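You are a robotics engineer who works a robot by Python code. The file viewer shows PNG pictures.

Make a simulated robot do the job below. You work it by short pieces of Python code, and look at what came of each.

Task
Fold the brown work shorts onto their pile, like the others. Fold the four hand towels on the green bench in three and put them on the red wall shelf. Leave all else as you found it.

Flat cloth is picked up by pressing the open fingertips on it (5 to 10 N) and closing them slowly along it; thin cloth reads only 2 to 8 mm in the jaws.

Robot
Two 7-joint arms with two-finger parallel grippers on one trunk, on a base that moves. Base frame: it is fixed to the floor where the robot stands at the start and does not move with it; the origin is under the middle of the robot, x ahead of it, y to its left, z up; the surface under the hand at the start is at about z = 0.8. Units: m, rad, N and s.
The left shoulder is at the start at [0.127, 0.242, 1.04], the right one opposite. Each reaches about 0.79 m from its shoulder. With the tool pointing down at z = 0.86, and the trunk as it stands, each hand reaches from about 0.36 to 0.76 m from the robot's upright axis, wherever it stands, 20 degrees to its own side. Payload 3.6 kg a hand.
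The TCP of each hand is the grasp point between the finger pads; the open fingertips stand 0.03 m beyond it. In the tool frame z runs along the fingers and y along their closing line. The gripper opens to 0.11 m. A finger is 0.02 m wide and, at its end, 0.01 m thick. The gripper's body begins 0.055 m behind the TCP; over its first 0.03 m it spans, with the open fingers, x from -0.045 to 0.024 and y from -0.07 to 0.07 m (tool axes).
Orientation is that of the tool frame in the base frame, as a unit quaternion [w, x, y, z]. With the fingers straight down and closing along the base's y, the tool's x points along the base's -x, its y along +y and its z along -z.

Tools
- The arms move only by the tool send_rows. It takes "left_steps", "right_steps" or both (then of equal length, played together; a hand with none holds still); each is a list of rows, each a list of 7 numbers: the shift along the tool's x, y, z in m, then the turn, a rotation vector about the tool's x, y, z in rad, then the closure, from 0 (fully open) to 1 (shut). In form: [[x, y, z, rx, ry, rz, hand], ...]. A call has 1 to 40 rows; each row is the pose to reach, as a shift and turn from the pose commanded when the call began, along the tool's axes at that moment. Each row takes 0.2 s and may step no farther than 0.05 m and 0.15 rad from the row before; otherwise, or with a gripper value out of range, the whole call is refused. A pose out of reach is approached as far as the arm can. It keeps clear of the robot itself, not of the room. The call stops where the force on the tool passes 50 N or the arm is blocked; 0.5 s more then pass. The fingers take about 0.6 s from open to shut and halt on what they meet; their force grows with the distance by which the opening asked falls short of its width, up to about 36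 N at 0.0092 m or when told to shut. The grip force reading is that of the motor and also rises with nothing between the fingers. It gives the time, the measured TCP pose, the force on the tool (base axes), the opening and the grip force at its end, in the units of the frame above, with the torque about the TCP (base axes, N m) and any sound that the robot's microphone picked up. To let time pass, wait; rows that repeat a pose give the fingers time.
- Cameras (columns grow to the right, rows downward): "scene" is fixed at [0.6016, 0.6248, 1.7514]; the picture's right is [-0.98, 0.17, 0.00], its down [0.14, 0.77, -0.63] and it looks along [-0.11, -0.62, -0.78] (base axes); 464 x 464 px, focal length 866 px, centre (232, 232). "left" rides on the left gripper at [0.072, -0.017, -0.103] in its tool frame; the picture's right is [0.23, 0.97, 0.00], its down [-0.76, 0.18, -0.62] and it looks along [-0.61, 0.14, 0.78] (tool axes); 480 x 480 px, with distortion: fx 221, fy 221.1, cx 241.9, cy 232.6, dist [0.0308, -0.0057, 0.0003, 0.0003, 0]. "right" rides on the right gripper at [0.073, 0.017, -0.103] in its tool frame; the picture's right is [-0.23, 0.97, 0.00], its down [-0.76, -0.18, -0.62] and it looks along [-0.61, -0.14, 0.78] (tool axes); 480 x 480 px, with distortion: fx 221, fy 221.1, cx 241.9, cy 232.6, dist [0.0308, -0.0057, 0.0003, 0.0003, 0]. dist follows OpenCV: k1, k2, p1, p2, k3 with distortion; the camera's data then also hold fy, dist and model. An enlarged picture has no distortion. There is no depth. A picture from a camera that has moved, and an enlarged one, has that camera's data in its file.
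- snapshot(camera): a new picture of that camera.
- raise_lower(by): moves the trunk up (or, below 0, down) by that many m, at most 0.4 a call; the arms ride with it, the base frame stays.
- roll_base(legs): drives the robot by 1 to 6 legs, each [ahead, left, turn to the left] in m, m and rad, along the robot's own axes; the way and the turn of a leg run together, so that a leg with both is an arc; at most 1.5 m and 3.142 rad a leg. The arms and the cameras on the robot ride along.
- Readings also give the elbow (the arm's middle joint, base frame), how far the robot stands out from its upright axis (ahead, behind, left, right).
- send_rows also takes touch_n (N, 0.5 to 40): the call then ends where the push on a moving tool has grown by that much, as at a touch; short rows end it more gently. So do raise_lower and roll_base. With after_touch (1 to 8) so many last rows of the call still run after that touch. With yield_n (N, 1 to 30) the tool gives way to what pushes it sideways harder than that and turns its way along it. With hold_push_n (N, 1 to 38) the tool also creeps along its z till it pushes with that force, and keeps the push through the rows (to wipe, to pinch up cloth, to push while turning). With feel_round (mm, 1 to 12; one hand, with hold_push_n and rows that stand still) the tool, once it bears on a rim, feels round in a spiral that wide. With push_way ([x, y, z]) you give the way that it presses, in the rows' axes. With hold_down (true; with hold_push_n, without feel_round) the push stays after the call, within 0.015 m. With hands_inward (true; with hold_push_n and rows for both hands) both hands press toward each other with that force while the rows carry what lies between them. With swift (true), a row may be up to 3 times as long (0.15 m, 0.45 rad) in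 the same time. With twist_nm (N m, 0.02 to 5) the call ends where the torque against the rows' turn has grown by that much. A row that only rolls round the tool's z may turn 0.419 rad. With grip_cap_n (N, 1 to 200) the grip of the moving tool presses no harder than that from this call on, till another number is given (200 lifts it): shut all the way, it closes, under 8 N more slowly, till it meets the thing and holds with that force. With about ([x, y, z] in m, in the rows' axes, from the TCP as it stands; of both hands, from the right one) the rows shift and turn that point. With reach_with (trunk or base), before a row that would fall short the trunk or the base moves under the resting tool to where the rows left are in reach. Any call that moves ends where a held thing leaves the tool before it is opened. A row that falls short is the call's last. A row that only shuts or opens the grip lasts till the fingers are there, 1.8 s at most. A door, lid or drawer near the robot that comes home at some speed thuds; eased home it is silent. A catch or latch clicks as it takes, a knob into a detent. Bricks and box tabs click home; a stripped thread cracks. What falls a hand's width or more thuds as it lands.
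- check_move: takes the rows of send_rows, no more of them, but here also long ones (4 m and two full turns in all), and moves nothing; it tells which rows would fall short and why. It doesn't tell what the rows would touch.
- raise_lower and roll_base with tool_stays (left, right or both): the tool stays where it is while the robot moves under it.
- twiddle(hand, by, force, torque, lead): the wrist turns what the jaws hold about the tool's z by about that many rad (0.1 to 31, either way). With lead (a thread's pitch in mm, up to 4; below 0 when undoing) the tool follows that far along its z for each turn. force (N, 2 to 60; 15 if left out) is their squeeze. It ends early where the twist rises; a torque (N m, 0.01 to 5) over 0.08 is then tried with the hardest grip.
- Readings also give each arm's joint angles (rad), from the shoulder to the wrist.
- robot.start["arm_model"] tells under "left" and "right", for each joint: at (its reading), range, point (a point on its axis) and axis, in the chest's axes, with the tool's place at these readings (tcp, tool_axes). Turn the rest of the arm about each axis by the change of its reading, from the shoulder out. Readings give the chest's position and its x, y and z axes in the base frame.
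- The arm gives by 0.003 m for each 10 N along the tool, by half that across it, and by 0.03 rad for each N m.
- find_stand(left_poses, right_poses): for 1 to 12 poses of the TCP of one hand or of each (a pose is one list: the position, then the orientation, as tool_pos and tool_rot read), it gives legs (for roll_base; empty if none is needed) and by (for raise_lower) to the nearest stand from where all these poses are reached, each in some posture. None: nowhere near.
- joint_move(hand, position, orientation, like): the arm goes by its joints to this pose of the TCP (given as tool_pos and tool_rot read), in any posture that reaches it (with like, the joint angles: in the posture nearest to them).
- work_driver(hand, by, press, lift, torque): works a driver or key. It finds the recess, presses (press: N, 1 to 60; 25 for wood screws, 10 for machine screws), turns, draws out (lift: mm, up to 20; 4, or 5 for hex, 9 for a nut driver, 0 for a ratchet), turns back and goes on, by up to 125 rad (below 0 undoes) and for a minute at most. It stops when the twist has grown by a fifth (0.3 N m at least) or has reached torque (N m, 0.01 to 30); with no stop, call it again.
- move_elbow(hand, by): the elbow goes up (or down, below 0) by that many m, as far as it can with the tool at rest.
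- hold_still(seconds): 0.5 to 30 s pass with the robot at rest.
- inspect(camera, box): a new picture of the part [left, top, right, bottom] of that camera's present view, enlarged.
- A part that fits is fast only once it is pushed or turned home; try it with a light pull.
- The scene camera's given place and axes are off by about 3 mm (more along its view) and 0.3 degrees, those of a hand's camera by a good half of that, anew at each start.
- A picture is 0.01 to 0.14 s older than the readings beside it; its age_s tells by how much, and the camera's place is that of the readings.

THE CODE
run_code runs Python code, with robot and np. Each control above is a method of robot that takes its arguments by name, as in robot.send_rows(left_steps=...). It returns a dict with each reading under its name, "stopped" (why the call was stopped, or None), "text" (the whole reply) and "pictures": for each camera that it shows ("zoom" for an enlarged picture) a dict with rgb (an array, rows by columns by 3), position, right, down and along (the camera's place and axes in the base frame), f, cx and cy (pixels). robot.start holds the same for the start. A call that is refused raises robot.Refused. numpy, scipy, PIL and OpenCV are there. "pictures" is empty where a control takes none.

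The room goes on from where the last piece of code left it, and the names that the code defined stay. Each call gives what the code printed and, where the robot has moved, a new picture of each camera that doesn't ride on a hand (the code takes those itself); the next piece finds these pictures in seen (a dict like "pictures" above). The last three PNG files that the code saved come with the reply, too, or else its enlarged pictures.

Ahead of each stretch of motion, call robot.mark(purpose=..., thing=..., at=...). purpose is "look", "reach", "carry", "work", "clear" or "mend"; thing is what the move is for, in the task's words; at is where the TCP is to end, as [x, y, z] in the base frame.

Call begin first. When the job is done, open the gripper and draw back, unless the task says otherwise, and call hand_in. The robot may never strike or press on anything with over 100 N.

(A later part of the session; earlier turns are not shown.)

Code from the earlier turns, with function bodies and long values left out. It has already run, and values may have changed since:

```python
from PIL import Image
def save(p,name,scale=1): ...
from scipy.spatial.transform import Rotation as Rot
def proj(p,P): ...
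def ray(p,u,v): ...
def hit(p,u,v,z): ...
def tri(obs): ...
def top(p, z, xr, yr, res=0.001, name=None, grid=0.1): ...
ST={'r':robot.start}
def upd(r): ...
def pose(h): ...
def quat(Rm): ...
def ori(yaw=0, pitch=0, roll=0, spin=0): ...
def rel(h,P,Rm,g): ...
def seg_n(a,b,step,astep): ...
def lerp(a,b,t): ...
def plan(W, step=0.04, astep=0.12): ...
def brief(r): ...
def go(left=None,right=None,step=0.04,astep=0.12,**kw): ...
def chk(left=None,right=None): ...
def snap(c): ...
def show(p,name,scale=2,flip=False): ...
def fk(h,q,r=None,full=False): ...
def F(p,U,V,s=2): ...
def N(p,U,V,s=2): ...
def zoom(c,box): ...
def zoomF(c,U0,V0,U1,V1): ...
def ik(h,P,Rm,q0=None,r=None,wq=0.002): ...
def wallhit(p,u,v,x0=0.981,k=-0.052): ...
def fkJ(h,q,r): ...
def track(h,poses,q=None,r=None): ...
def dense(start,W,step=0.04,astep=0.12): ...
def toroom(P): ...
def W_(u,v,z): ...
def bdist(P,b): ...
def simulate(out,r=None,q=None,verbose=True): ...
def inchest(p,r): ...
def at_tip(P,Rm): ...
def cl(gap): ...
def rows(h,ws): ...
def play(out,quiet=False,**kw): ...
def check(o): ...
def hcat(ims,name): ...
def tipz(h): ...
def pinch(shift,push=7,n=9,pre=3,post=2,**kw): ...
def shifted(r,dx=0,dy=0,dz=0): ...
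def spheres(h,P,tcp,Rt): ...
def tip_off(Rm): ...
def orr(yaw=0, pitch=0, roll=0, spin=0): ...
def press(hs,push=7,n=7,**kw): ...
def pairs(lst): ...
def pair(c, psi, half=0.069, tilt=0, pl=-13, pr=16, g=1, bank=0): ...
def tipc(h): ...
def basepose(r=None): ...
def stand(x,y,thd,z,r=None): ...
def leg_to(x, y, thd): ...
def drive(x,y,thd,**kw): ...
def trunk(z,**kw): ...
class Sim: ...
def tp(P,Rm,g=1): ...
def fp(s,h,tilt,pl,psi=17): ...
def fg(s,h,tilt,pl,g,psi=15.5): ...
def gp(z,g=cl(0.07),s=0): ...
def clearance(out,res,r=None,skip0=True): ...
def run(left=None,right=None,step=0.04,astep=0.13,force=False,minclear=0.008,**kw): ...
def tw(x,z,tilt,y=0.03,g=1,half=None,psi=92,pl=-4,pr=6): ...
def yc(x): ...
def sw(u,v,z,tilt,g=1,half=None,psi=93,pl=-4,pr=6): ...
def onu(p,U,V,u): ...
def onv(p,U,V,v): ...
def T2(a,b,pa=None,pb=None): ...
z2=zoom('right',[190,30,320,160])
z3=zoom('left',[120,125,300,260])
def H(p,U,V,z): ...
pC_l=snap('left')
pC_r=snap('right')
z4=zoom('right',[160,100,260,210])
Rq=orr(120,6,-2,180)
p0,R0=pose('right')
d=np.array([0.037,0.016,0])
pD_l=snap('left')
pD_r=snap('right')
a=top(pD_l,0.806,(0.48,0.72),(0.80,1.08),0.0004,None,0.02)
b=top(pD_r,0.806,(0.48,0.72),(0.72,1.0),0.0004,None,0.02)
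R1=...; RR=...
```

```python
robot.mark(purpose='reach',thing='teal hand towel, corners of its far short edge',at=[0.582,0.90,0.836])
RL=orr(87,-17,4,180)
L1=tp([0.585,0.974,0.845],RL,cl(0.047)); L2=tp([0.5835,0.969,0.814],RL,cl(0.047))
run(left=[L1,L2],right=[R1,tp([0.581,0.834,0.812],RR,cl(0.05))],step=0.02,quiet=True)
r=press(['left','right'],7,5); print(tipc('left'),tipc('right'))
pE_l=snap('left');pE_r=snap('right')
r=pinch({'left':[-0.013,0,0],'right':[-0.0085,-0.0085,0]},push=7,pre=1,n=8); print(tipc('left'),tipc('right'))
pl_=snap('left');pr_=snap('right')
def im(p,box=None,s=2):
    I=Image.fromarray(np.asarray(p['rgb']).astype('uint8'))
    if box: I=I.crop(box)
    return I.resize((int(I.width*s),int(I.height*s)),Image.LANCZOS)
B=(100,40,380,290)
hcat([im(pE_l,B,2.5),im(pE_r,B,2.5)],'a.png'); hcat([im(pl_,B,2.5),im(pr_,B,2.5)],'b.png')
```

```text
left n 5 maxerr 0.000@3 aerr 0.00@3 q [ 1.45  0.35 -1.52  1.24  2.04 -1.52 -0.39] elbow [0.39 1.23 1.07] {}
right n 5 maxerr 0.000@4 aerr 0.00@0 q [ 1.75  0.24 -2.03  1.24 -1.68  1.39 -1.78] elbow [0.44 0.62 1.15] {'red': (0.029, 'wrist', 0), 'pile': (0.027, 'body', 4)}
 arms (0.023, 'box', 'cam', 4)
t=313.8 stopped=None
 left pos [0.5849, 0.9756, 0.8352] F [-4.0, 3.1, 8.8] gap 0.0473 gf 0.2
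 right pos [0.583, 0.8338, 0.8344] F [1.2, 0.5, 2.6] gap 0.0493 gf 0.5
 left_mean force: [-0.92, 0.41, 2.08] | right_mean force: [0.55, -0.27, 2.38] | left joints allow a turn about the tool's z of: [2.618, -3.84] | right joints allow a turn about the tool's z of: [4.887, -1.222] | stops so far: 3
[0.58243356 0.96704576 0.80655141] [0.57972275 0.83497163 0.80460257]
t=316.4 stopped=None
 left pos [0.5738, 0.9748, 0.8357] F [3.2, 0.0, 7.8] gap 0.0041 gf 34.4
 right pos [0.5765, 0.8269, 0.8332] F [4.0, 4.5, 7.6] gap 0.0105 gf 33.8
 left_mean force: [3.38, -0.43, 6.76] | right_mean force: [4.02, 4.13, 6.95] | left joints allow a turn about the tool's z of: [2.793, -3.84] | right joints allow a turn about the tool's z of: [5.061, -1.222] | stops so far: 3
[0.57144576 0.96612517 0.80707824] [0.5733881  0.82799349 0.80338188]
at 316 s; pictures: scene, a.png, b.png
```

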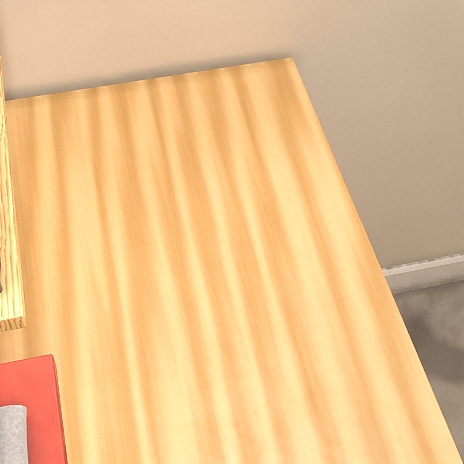

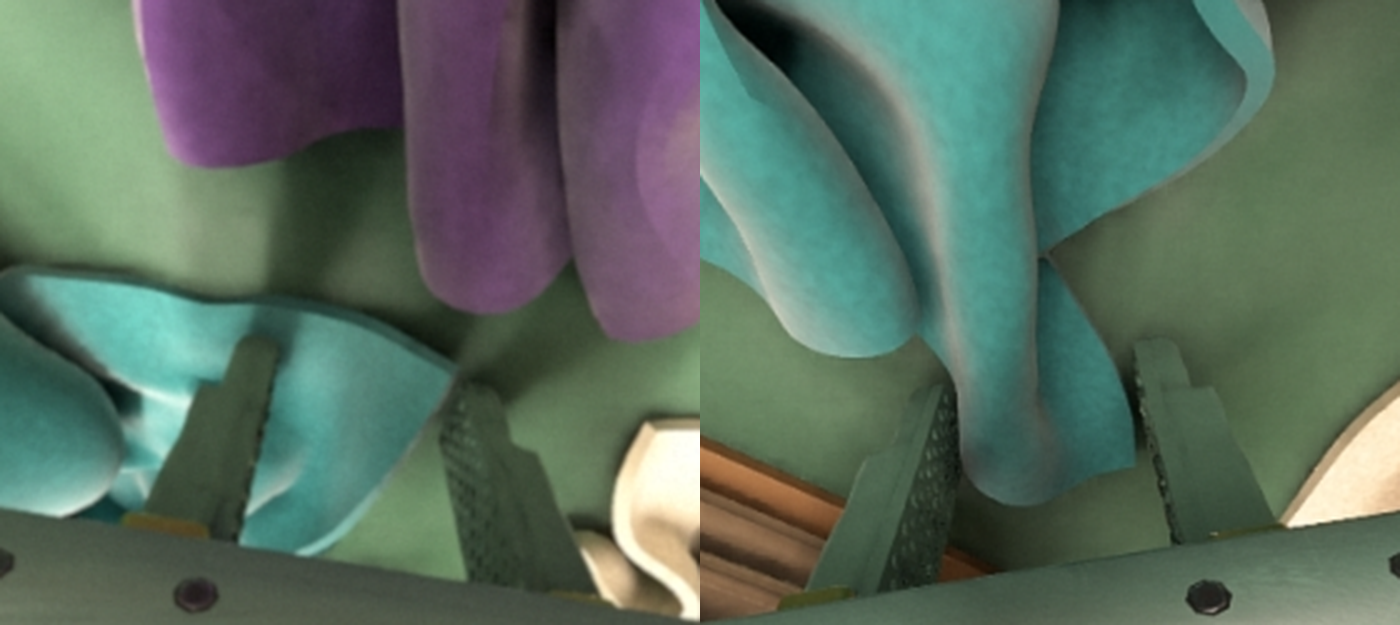

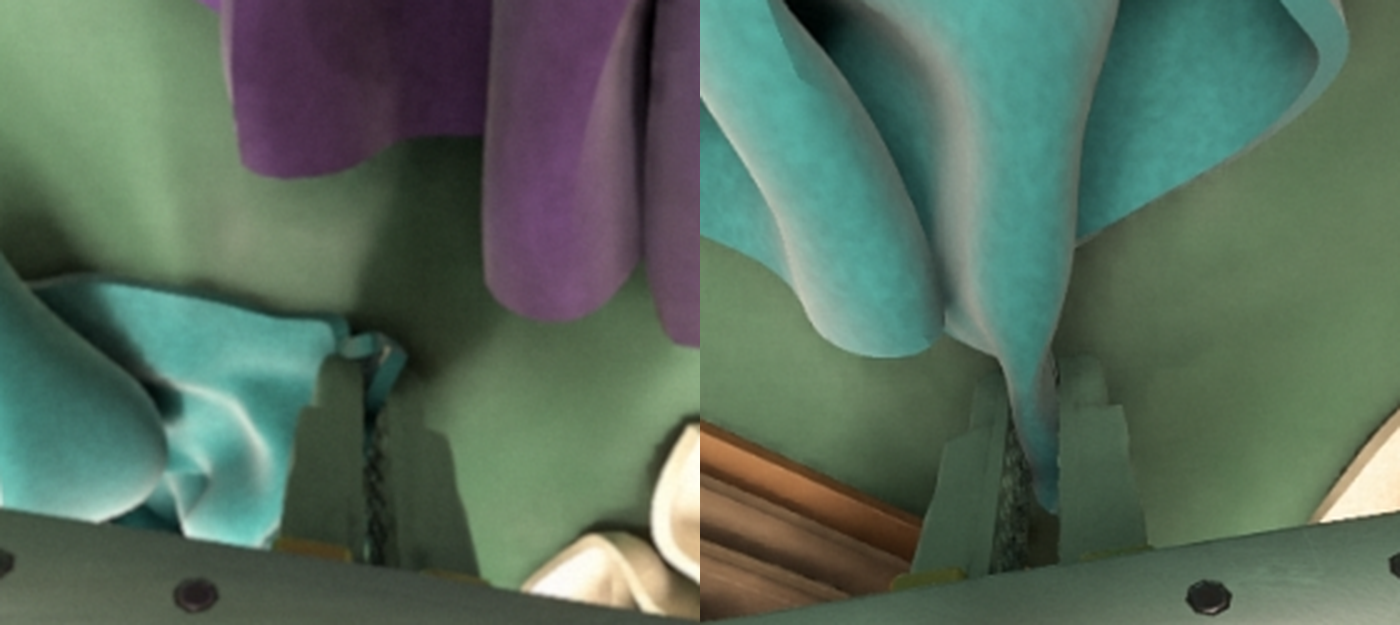

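```python
robot.mark(purpose='carry',thing='teal hand towel to the free table top, to spread it',at=[0.5,0.03,1.34])
HALF=0.104
lw=[tp([0.555,0.975,0.845],orr(88,-15,0,180),1)]; rw=[tp([0.555,0.825,0.845],orr(120,6,0,180),1)]
for w in [pair([0.51,0.895,0.93],93,0.092,-6,pl=-8,pr=6),pair([0.48,0.895,1.03],93,0.102,-12,pl=-4,pr=6),pair([0.48,0.895,1.13],93,HALF,-22,pl=-4,pr=6)]:
    lw.append(w[0]); rw.append(w[1])
r=run(left=lw,right=rw,step=0.03)
r=trunk(1.38); brief(r)
pl_=snap('left');pr_=snap('right')
show(pl_,'l.png');show(pr_,'r.png')
```

```text
left n 15 maxerr 0.000@3 aerr 0.00@3 q [ 2.27  0.59 -1.53  2.07  2.34 -1.88  0.52] elbow [0.33 1.29 1.3 ] {}
right n 15 maxerr 0.000@6 aerr 0.00@3 q [ 2.47  0.69 -1.76  2.12 -1.8   1.62 -0.67] elbow [0.34 0.48 1.33] {'pile': (0.03, 'body', 0)}
 arms (0.023, 'box', 'cam', 0)
t=319.9 stopped=None
 left pos [0.4628, 0.9998, 1.1553] F [-0.1, -1.0, 0.6] gap 0.0037 gf 32.2
 right pos [0.4746, 0.7873, 1.1558] F [0.2, -0.1, -0.3] gap 0.0054 gf 36.1
 left joints allow a turn about the tool's z of: [4.189, -2.967] | right joints allow a turn about the tool's z of: [4.189, -2.269] | stops so far: 3
chest [0.0486, 0.8849, 1.3791] stopped None []
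t=323.4 stopped=None
 left pos [0.4641, 1.0, 1.374] F [-0.4, -1.2, 0.3] gap 0.0037 gf 32.5
 right pos [0.4754, 0.7877, 1.3742] F [0.2, 0.4, 0.0] gap 0.0054 gf 36.1
 stops so far: 3
at 325 s; pictures: scene, l.png, r.png
```

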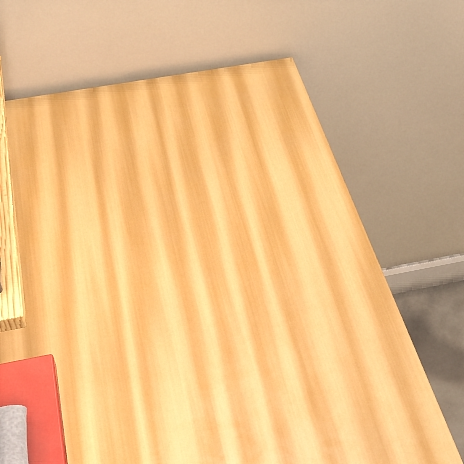

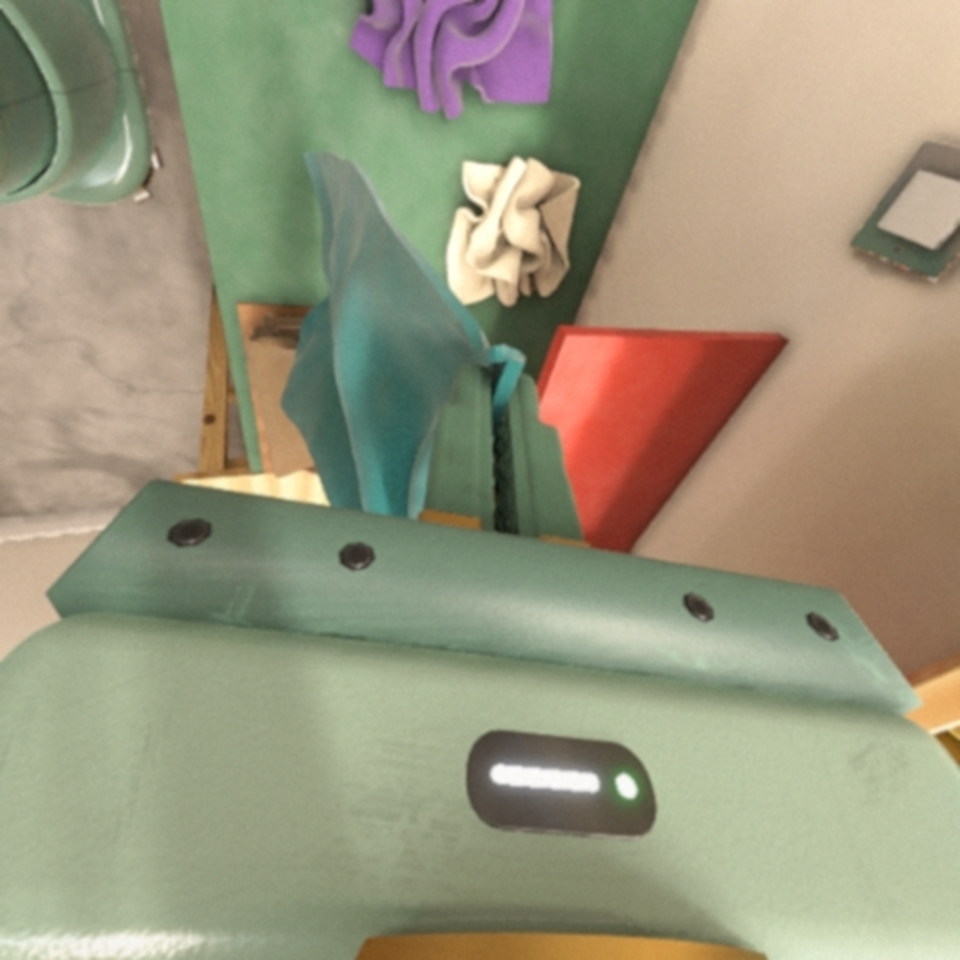

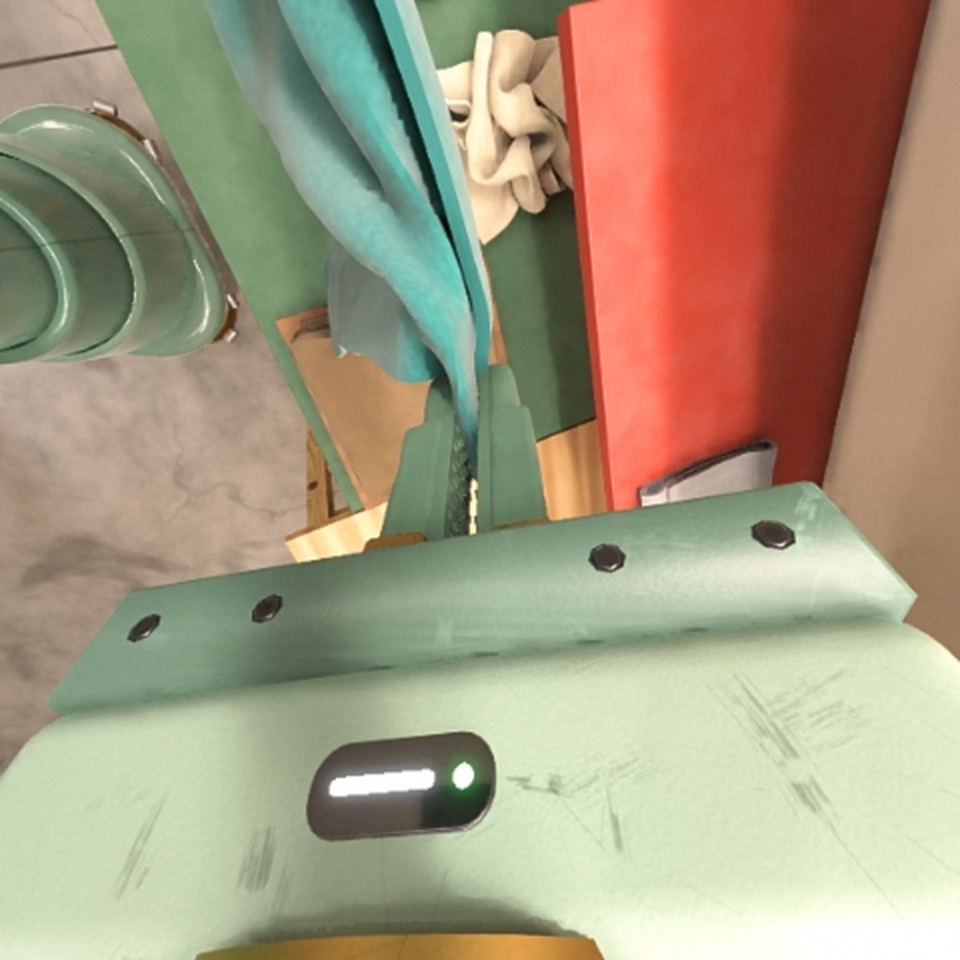

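```python
print(tri([N(pl_,283,402),N(pr_,336,356)]))
for z in (0.88,0.9,0.92,0.94): print(z,H(pl_,305,153,z),H(pl_,283,402,z),H(pr_,336,356,z))
z1=zoom('left',[130,60,270,270]); z2=zoom('right',[140,100,260,220]); hcat([im(z1,None,1.5),im(z2,None,1.5)],'a.png')
```

```text
(array([0.43188166, 0.7331727 , 0.99336343]), array([0.0034, 0.0034]))
0.88 [0.461, 0.963, 0.88] [0.433, 0.649, 0.88] [0.433, 0.707, 0.88]
0.9 [0.459, 0.967, 0.9] [0.433, 0.664, 0.9] [0.433, 0.712, 0.9]
0.92 [0.457, 0.971, 0.92] [0.432, 0.678, 0.92] [0.434, 0.717, 0.92]
0.94 [0.455, 0.975, 0.94] [0.431, 0.693, 0.94] [0.434, 0.721, 0.94]
at 327 s; pictures: a.png
```

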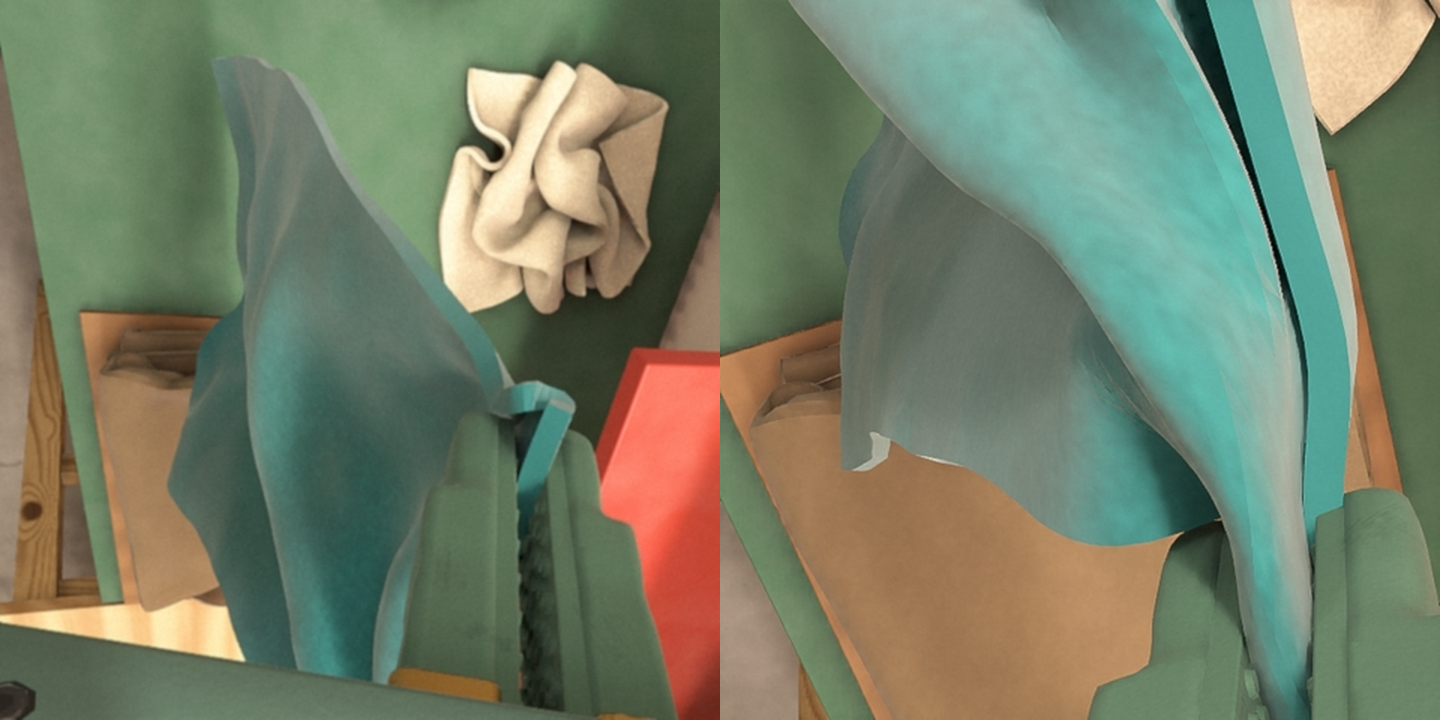

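```python
(bx,by,bt),_=basepose()
def legs_to(pts):
    (bx,by,bt),_=basepose(); L=[]
    for x,y,thd in pts:
        dth=np.radians(thd)-bt; d=Rot.from_euler('z',-bt).apply([x-bx,y-by,0])[:2]
        if abs(dth)>1e-3:
            M=np.array([[np.sin(dth),-(1-np.cos(dth))],[1-np.cos(dth),np.sin(dth)]])/dth; d=np.linalg.solve(M,d)
        L.append([float(d[0]),float(d[1]),float(dth)]); bx,by,bt=x,y,np.radians(thd)
    return L
drive(0.0,0.14,3)
pl_=snap('left');pr_=snap('right');ps_=snap('scene')
show(pl_,'l.png');show(pr_,'r.png');show(ps_,'s.png'); print(tipc('left'),tipc('right'))
```

```text
base [-0.001  0.131] 2.7 z 1.3791 stopped None []
[0.43830005 0.24223525 1.34667302] [0.44803465 0.03545743 1.34735194]
at 334 s; pictures: scene, l.png, r.png, s.png
```

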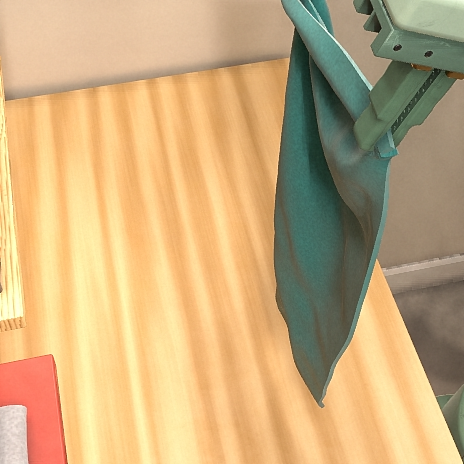

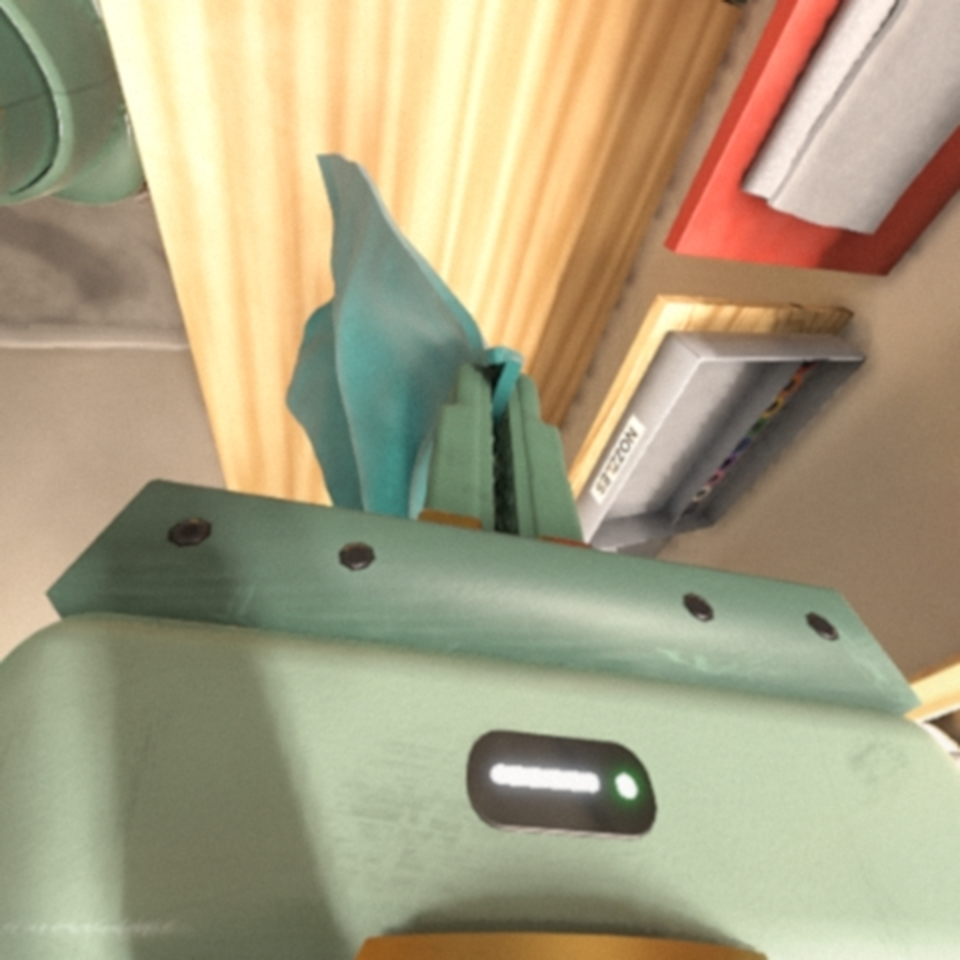

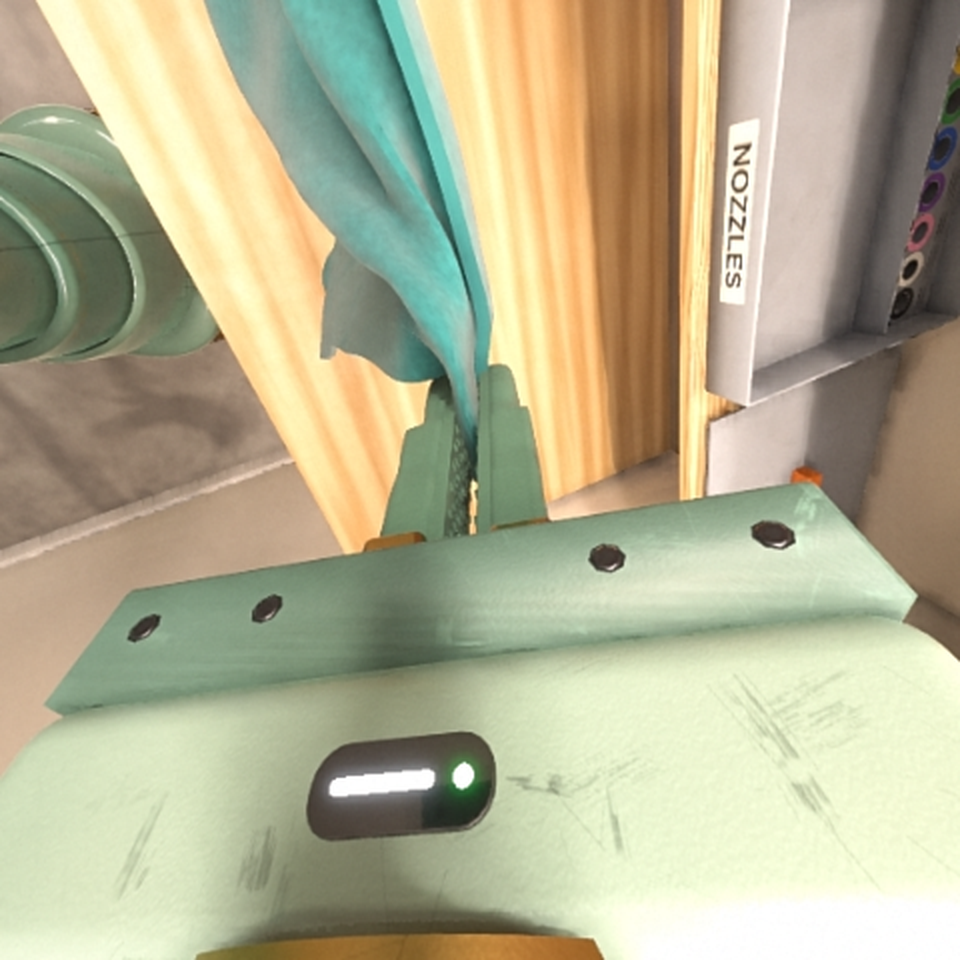

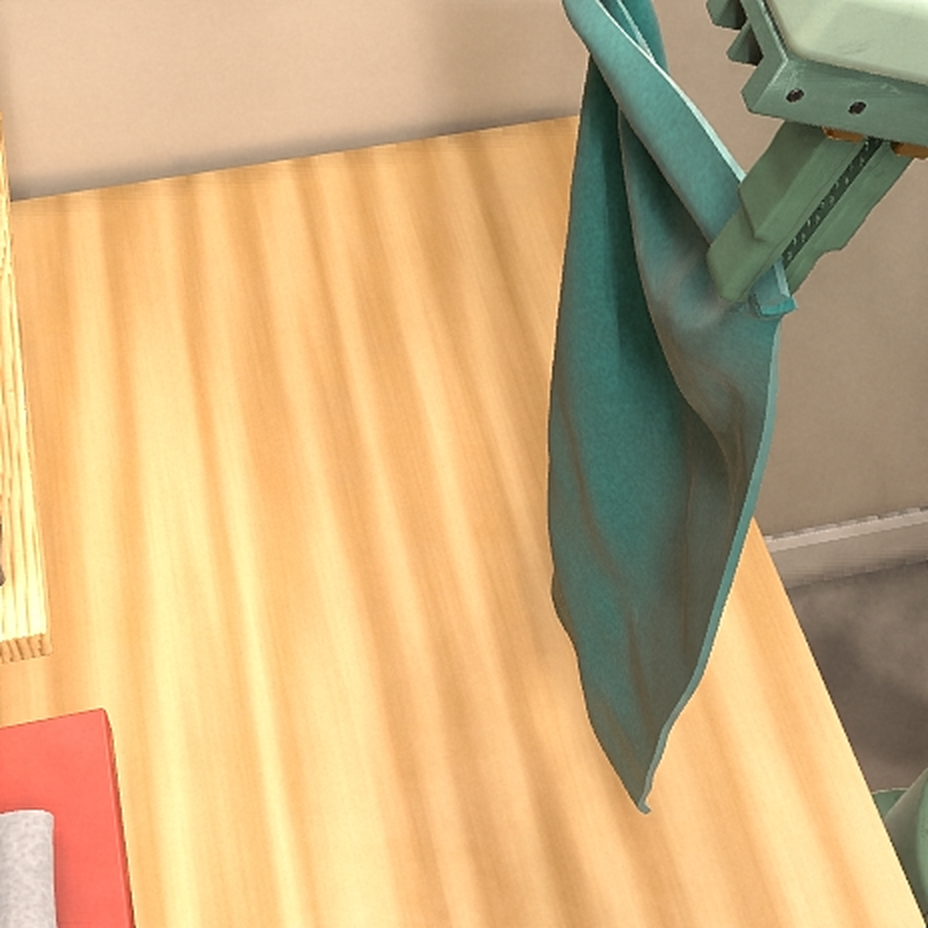

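```python
print('BL',tri([N(ps_,645,812),N(pl_,318,155)]))
for q in((552,598),(549,520),(549,430)): print('BR',q,tri([N(ps_,*q),N(pr_,322,358)]),tri([N(ps_,*q),N(pl_,288,402)]))
print(tri([N(pl_,288,402),N(pr_,322,358)]))
z1=zoom('scene',[250,0,420,170]); z2=zoom('right',[130,0,330,200]); hcat([im(z1,None,1.6),im(z2,None,1.6)],'a.png')
print(ST['r']['left_force'],ST['r']['right_force'])
```

```text
BL (array([0.43145861, 0.21571305, 0.91812765]), array([0.0006, 0.0006]))
BR (552, 598) (array([ 0.38366602, -0.10653144,  0.6405124 ]), array([0.0197, 0.0197])) (array([ 0.41705103, -0.04703253,  0.85348324]), array([0.0657, 0.0657]))
BR (549, 520) (array([ 0.39487775, -0.07368663,  0.78650773]), array([0.0232, 0.0232])) (array([ 0.40646023, -0.14823298,  0.75846675]), array([0.0385, 0.0385]))
BR (549, 430) (array([ 0.40426541, -0.04284788,  0.92244387]), array([0.0255, 0.0255])) (array([ 0.40306607, -0.1609261 ,  0.79553127]), array([0.0065, 0.0065]))
(array([ 0.3892851 , -0.01639741,  1.00374082]), array([0.0054, 0.0054]))
[-0.1, -0.5, 0.5] [0.2, -0.2, -0.1]
at 335 s; pictures: a.png
```

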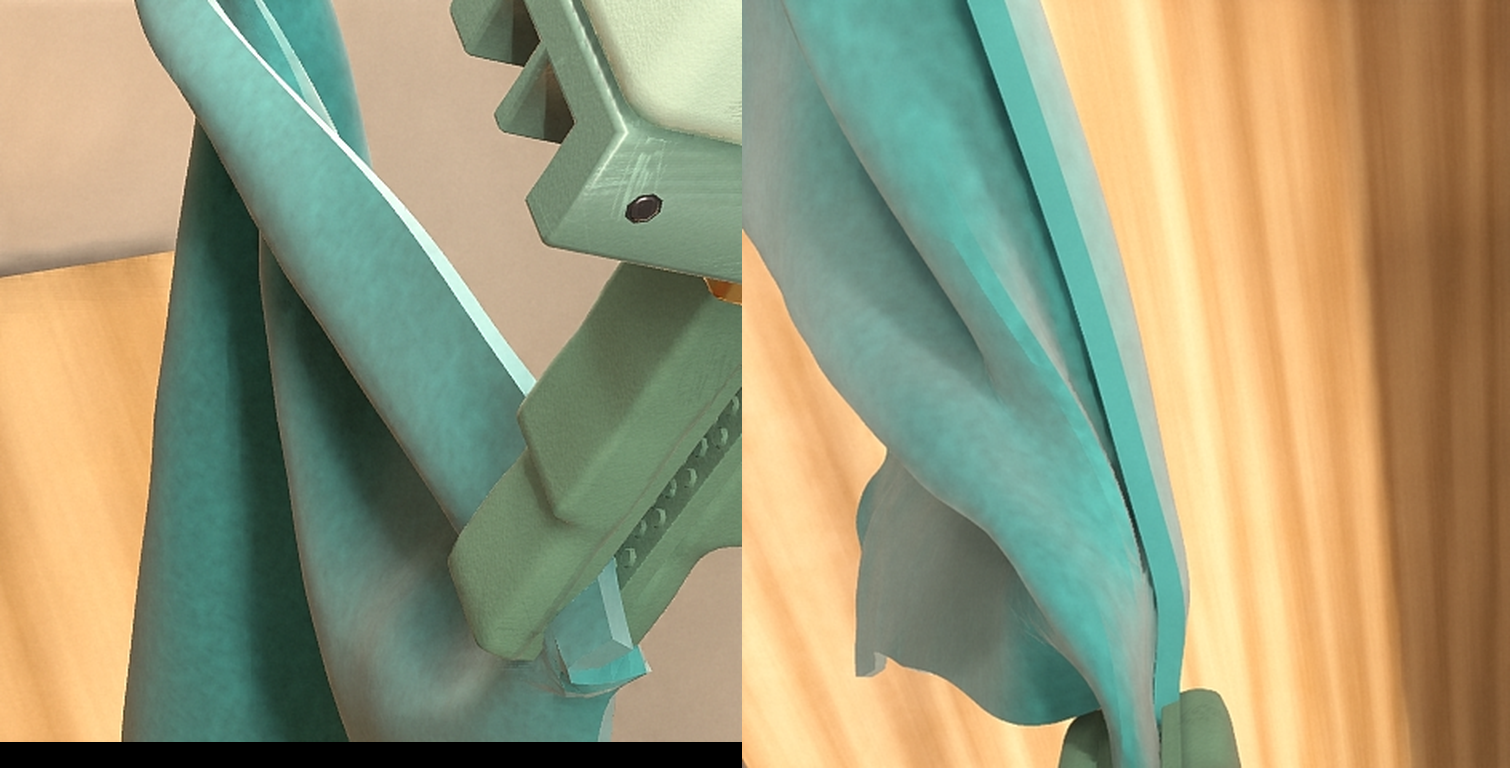

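```python
import io,contextlib
def tw(x,z,tilt,y=0.03,g=1,half=None,psi=92,pl=-4,pr=6,bank=0): return pair([x,y,z],psi,half or HALF,tilt,pl=pl,pr=pr,g=g,bank=bank)
def quiet(f,*a,**k):
    with contextlib.redirect_stdout(io.StringIO()): return f(*a,**k)
HALF=0.113
seq={'lay':[tw(0.637,1.245,-32),tw(0.56,1.17,-25),tw(0.42,1.03,-8),tw(0.345,0.955,6)],
 'f1':[tw(0.375,0.925,15),tw(0.42,0.87,27),tw(0.44,0.83,33),tw(0.49,0.845,22),tw(0.585,0.885,5)],
 'p2':[tw(0.62,0.84,5),tw(0.62,0.806,5)],
 'f2':[tw(0.598,0.838,3),tw(0.565,0.882,-8),tw(0.5,0.897,-15),tw(0.41,0.868,-20),tw(0.37,0.834,-24),tw(0.33,0.848,-24),tw(0.35,0.885,-12)],
 'p3':[tw(0.355,0.81,-10,half=0.102)]}
for bx in (0.0,-0.02,-0.04):
  for cz in (1.1,1.15,1.2,1.25):
    S=Sim(); quiet(S.go,**pairs([tw(0.635,1.30,-32)])); quiet(S.stand,bx,0.131,2.7,cz,True)
    out=[]
    for k,v in seq.items():
        res=quiet(S.go,**pairs(v),step=0.03)
        out.append('%s %.3f/%.2f'%(k,max(s['err'] for h in res for s in res[h]),max(s['aerr'] for h in res for s in res[h])))
    print(bx,cz,out)
```

```text
0.0 1.1 ['lay 0.000/0.00', 'f1 0.000/0.00', 'p2 0.000/0.00', 'f2 0.078/0.22', 'p3 0.023/0.06']
0.0 1.15 ['lay 0.000/0.00', 'f1 0.000/0.00', 'p2 0.010/0.00', 'f2 0.245/0.78', 'p3 0.191/0.59']
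0.0 1.2 ['lay 0.000/0.00', 'f1 0.000/0.00', 'p2 0.025/0.07', 'f2 0.039/0.11', 'p3 0.000/0.00']
0.0 1.25 ['lay 0.000/0.00', 'f1 0.009/0.01', 'p2 0.042/0.12', 'f2 0.034/0.17', 'p3 0.000/0.00']
-0.02 1.1 ['lay 0.000/0.00', 'f1 0.000/0.00', 'p2 0.001/0.00', 'f2 0.268/0.69', 'p3 0.208/0.56']
-0.02 1.15 ['lay 0.000/0.00', 'f1 0.000/0.00', 'p2 0.019/0.06', 'f2 0.046/0.10', 'p3 0.000/0.00']
-0.02 1.2 ['lay 0.000/0.00', 'f1 0.005/0.00', 'p2 0.035/0.10', 'f2 0.030/0.10', 'p3 0.000/0.00']
-0.02 1.25 ['lay 0.000/0.00', 'f1 0.017/0.05', 'p2 0.054/0.15', 'f2 0.029/0.10', 'p3 0.000/0.00']
-0.04 1.1 ['lay 0.006/0.02', 'f1 0.000/0.00', 'p2 0.013/0.04', 'f2 0.061/0.17', 'p3 0.000/0.00']
-0.04 1.15 ['lay 0.000/0.00', 'f1 0.002/0.00', 'p2 0.029/0.09', 'f2 0.033/0.07', 'p3 0.000/0.00']
-0.04 1.2 ['lay 0.000/0.00', 'f1 0.017/0.05', 'p2 0.049/0.14', 'f2 0.026/0.10', 'p3 0.000/0.00']
-0.04 1.25 ['lay 0.000/0.00', 'f1 0.030/0.09', 'p2 0.067/0.18', 'f2 0.042/0.12', 'p3 0.000/0.00']
at 335 s; pictures: none, as the robot has not moved
```

```python
for cz in (1.11,1.13,1.15):
  for back in (0.08,0.10,0.12):
    S=Sim(); quiet(S.go,**pairs([tw(0.635,1.30,-32)])); quiet(S.stand,0.0,0.131,2.7,cz,True)
    out=[]
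    def g_(k,v):
        res=quiet(S.go,**pairs(v),step=0.03)
        out.append('%s %.3f/%.2f'%(k,max(s['err'] for h in res for s in res[h]),max(s['aerr'] for h in res for s in res[h])))
    for k in('lay','f1','p2'): g_(k,seq[k])
    g_('f2a',[tw(0.598,0.838,3),tw(0.565,0.882,-8),tw(0.535,0.897,-15)])
    quiet(S.stand,-back,0.131-back*0.047,2.7,cz)
    g_('f2b',[tw(0.40,0.868,-20),tw(0.365,0.834,-24),tw(0.325,0.848,-24),tw(0.35,0.885,-12)]); g_('p3',seq['p3'])
    print(cz,back,out)
```

```text
1.11 0.08 ['lay 0.000/0.00', 'f1 0.000/0.00', 'p2 0.000/0.00', 'f2a 0.000/0.00', 'f2b 0.030/0.08', 'p3 0.000/0.00']
1.11 0.1 ['lay 0.000/0.00', 'f1 0.000/0.00', 'p2 0.000/0.00', 'f2a 0.000/0.00', 'f2b 0.015/0.04', 'p3 0.000/0.00']
1.11 0.12 ['lay 0.000/0.00', 'f1 0.000/0.00', 'p2 0.000/0.00', 'f2a 0.000/0.00', 'f2b 0.000/0.00', 'p3 0.000/0.00']
1.13 0.08 ['lay 0.000/0.00', 'f1 0.000/0.00', 'p2 0.000/0.00', 'f2a 0.000/0.00', 'f2b 0.016/0.04', 'p3 0.000/0.00']
1.13 0.1 ['lay 0.000/0.00', 'f1 0.000/0.00', 'p2 0.000/0.00', 'f2a 0.000/0.00', 'f2b 0.016/0.04', 'p3 0.000/0.00']
1.13 0.12 ['lay 0.000/0.00', 'f1 0.000/0.00', 'p2 0.000/0.00', 'f2a 0.000/0.00', 'f2b 0.000/0.00', 'p3 0.000/0.00']
1.15 0.08 ['lay 0.000/0.00', 'f1 0.000/0.00', 'p2 0.010/0.00', 'f2a 0.104/0.33', 'f2b 0.205/0.61', 'p3 0.142/0.46']
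1.15 0.1 ['lay 0.000/0.00', 'f1 0.000/0.00', 'p2 0.010/0.00', 'f2a 0.104/0.33', 'f2b 0.194/0.57', 'p3 0.132/0.41']
1.15 0.12 ['lay 0.000/0.00', 'f1 0.000/0.00', 'p2 0.010/0.00', 'f2a 0.104/0.33', 'f2b 0.178/0.55', 'p3 0.119/0.38']
at 335 s; pictures: none, as the robot has not moved
```

```python
HALF=0.113
w=[tw(0.635,1.29,-32,bank=6)]
S=Sim(); S.go(**pairs(w)); S.stand(z=1.13,stay=True)
r=run(**pairs(w),step=0.03)
pl_=snap('left');pr_=snap('right');ps_=snap('scene')
show(pl_,'l.png');show(pr_,'r.png');show(ps_,'s.png'); print(tipc('left'),tipc('right'))
```

```text
left n 6 maxerr 0.000@5 aerr 0.00@5 q [ 1.87 -0.05 -1.66  0.93  1.85 -1.63 -0.08] elbow [0.32 0.34 1.46] {'cab': (0.045, 'body', 5)}
right n 6 maxerr 0.000@5 aerr 0.00@5 q [ 1.86  0.77 -1.72  1.43 -1.92  1.25 -1.28] elbow [ 0.29 -0.29  1.44] {}
stand [-0.    0.13  2.7   1.13] err 0.008 {'left': [0.61, 0.14, 1.32], 'right': [0.62, -0.09, 1.3]}
left n 1 maxerr 0.000@0 aerr 0.00@0 q [ 2.43 -0.31 -1.19  0.31  1.99 -2.18 -0.22] elbow [0.31 0.27 1.31] {}
right n 1 maxerr 0.000@0 aerr 0.00@0 q [ 2.51  0.62 -1.68  1.13 -1.85  1.84 -1.64] elbow [ 0.32 -0.26  1.3 ] {}
left n 8 maxerr 0.000@7 aerr 0.00@7 q [ 1.87 -0.05 -1.66  0.93  1.85 -1.63 -0.08] elbow [0.32 0.34 1.46] {'cab': (0.045, 'body', 7)}
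right n 8 maxerr 0.000@7 aerr 0.00@7 q [ 1.86  0.77 -1.72  1.43 -1.92  1.25 -1.28] elbow [ 0.29 -0.29  1.44] {}
 arms (0.059, 'box', 'cam', 0)
t=336.8 stopped=None
 left pos [0.6147, 0.1354, 1.3259] F [0.6, -11.2, -0.8] gap 0.0034 gf 31.7
 right pos [0.6243, -0.0866, 1.3027] F [0.2, 10.2, 1.3] gap 0.0054 gf 36.5
 left joints allow a turn about the tool's z of: [2.967, -3.142] | right joints allow a turn about the tool's z of: [4.712, -1.745] | stops so far: 3
[0.63035315 0.1366087  1.300336  ] [ 0.63956397 -0.07941796  1.27789215]
at 339 s; pictures: scene, l.png, r.png, s.png
```

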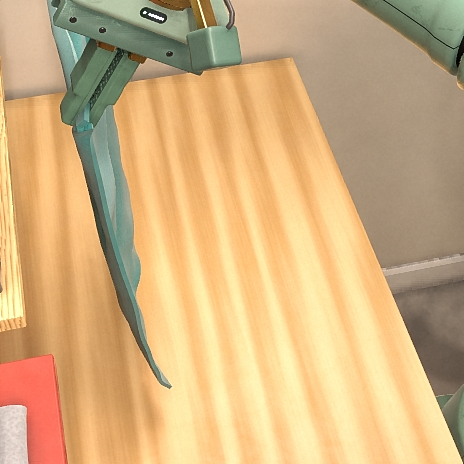

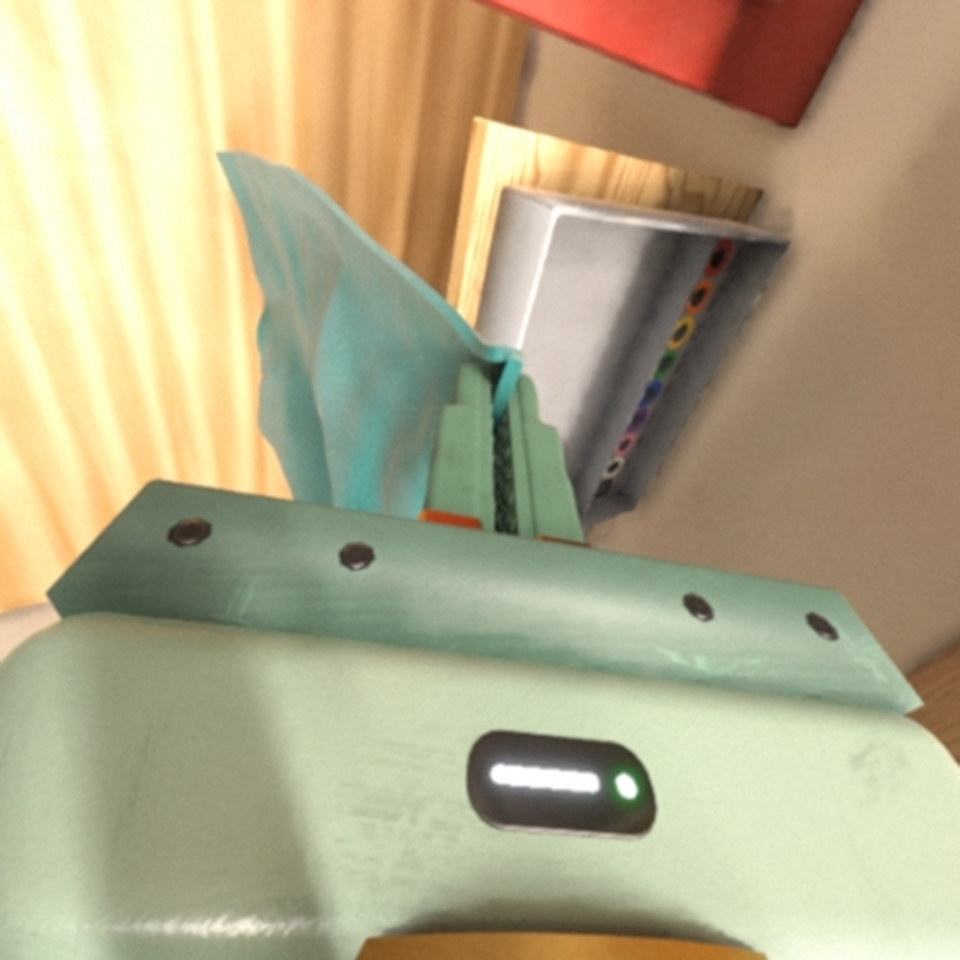

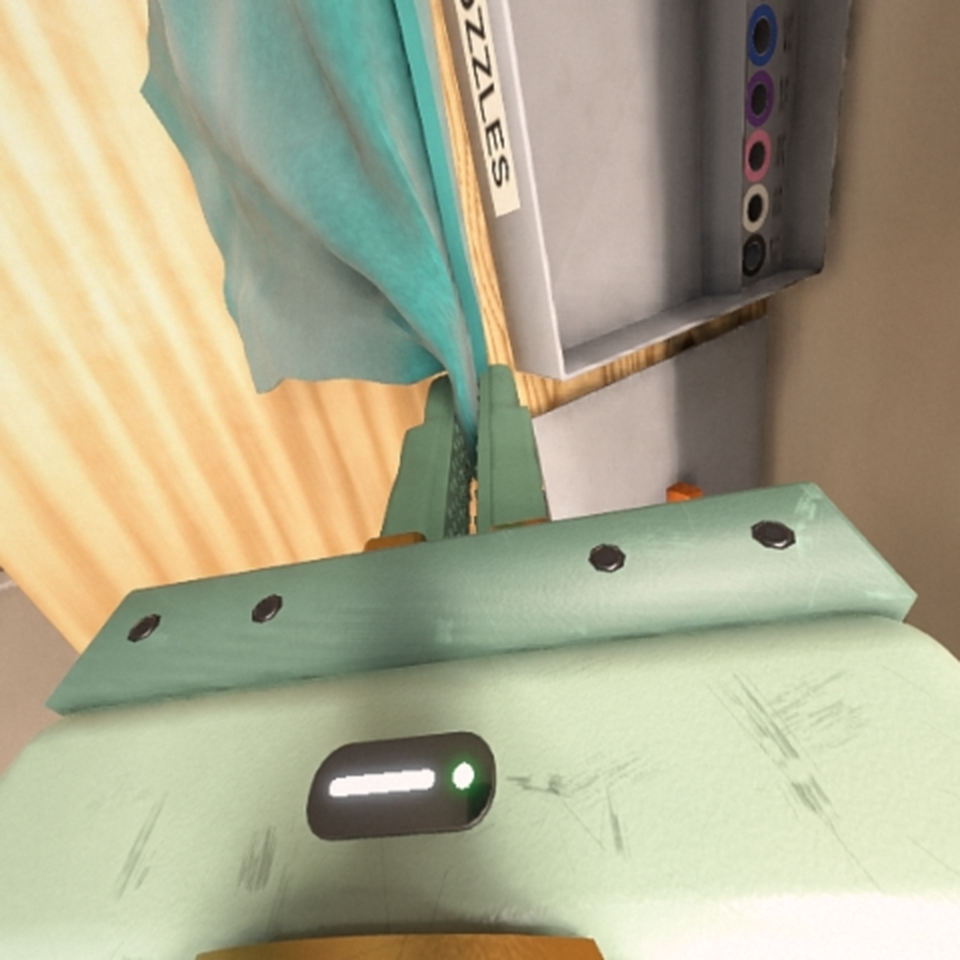

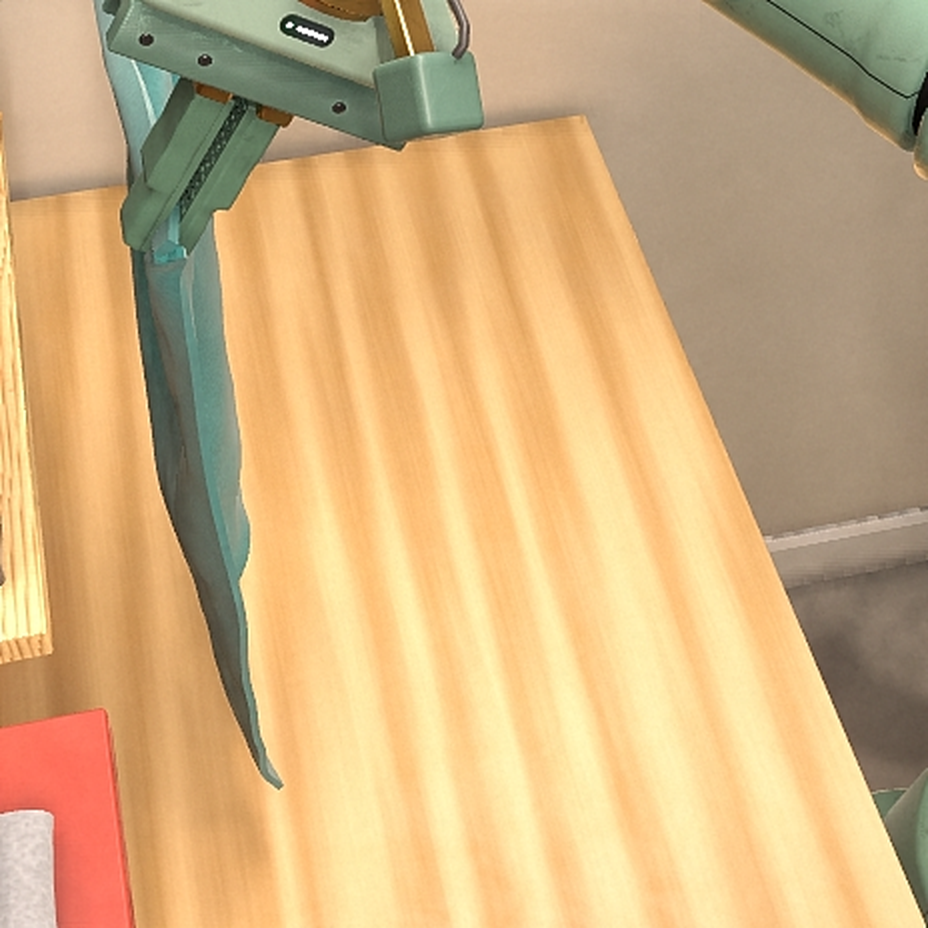

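```python
print('BL',tri([N(ps_,280,788),N(pl_,218,152)]))
print('BR',tri([N(pl_,260,412),N(pr_,260,392)]),tri([N(pl_,262,420),N(pr_,260,392)]))
for z in (0.87,0.89,0.91): print(z,H(pr_,260,392,z),H(pl_,260,412,z))
HALF=0.106
w=[tw(0.637,1.255,-36,bank=6)]
S=Sim(); S.go(**pairs(w)); S.stand(z=1.13,stay=True)
```

```text
BL (array([0.6196427 , 0.12812954, 0.84488488]), array([0.0036, 0.0036]))
BR (array([ 0.59765705, -0.09752577,  0.95261816]), array([0.0257, 0.0257])) (array([ 0.59685789, -0.09536128,  0.97080056]), array([0.0248, 0.0248]))
0.87 [0.573, -0.118, 0.87] [0.636, -0.142, 0.87]
0.89 [0.573, -0.115, 0.89] [0.633, -0.129, 0.89]
0.91 [0.573, -0.112, 0.91] [0.629, -0.116, 0.91]
left n 1 maxerr 0.000@0 aerr 0.00@0 q [ 1.82 -0.02 -1.72  1.05  1.71 -1.52  0.02] elbow [0.33 0.35 1.44] {}
right n 1 maxerr 0.000@0 aerr 0.00@0 q [ 1.78  0.8  -1.72  1.52 -2.03  1.12 -1.13] elbow [ 0.29 -0.3   1.42] {}
stand [-0.    0.13  2.71  1.13] err 0.000 {'left': [0.62, 0.13, 1.29], 'right': [0.62, -0.08, 1.27]}
left n 1 maxerr 0.000@0 aerr 0.00@0 q [ 2.41 -0.16 -1.48  0.69  2.15 -2.03 -0.07] elbow [0.33 0.31 1.31] {}
right n 1 maxerr 0.000@0 aerr 0.00@0 q [ 2.44  0.72 -1.63  1.36 -1.9   1.7  -1.46] elbow [ 0.32 -0.28  1.28] {}
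at 339 s; pictures: none, as the robot has not moved
```

```python
pl_=snap('left');pr_=snap('right');ps_=snap('scene')
show(pl_,'l.png');show(pr_,'r.png');show(ps_,'s.png')
```

```text
at 342 s; pictures: l.png, r.png, s.png
```

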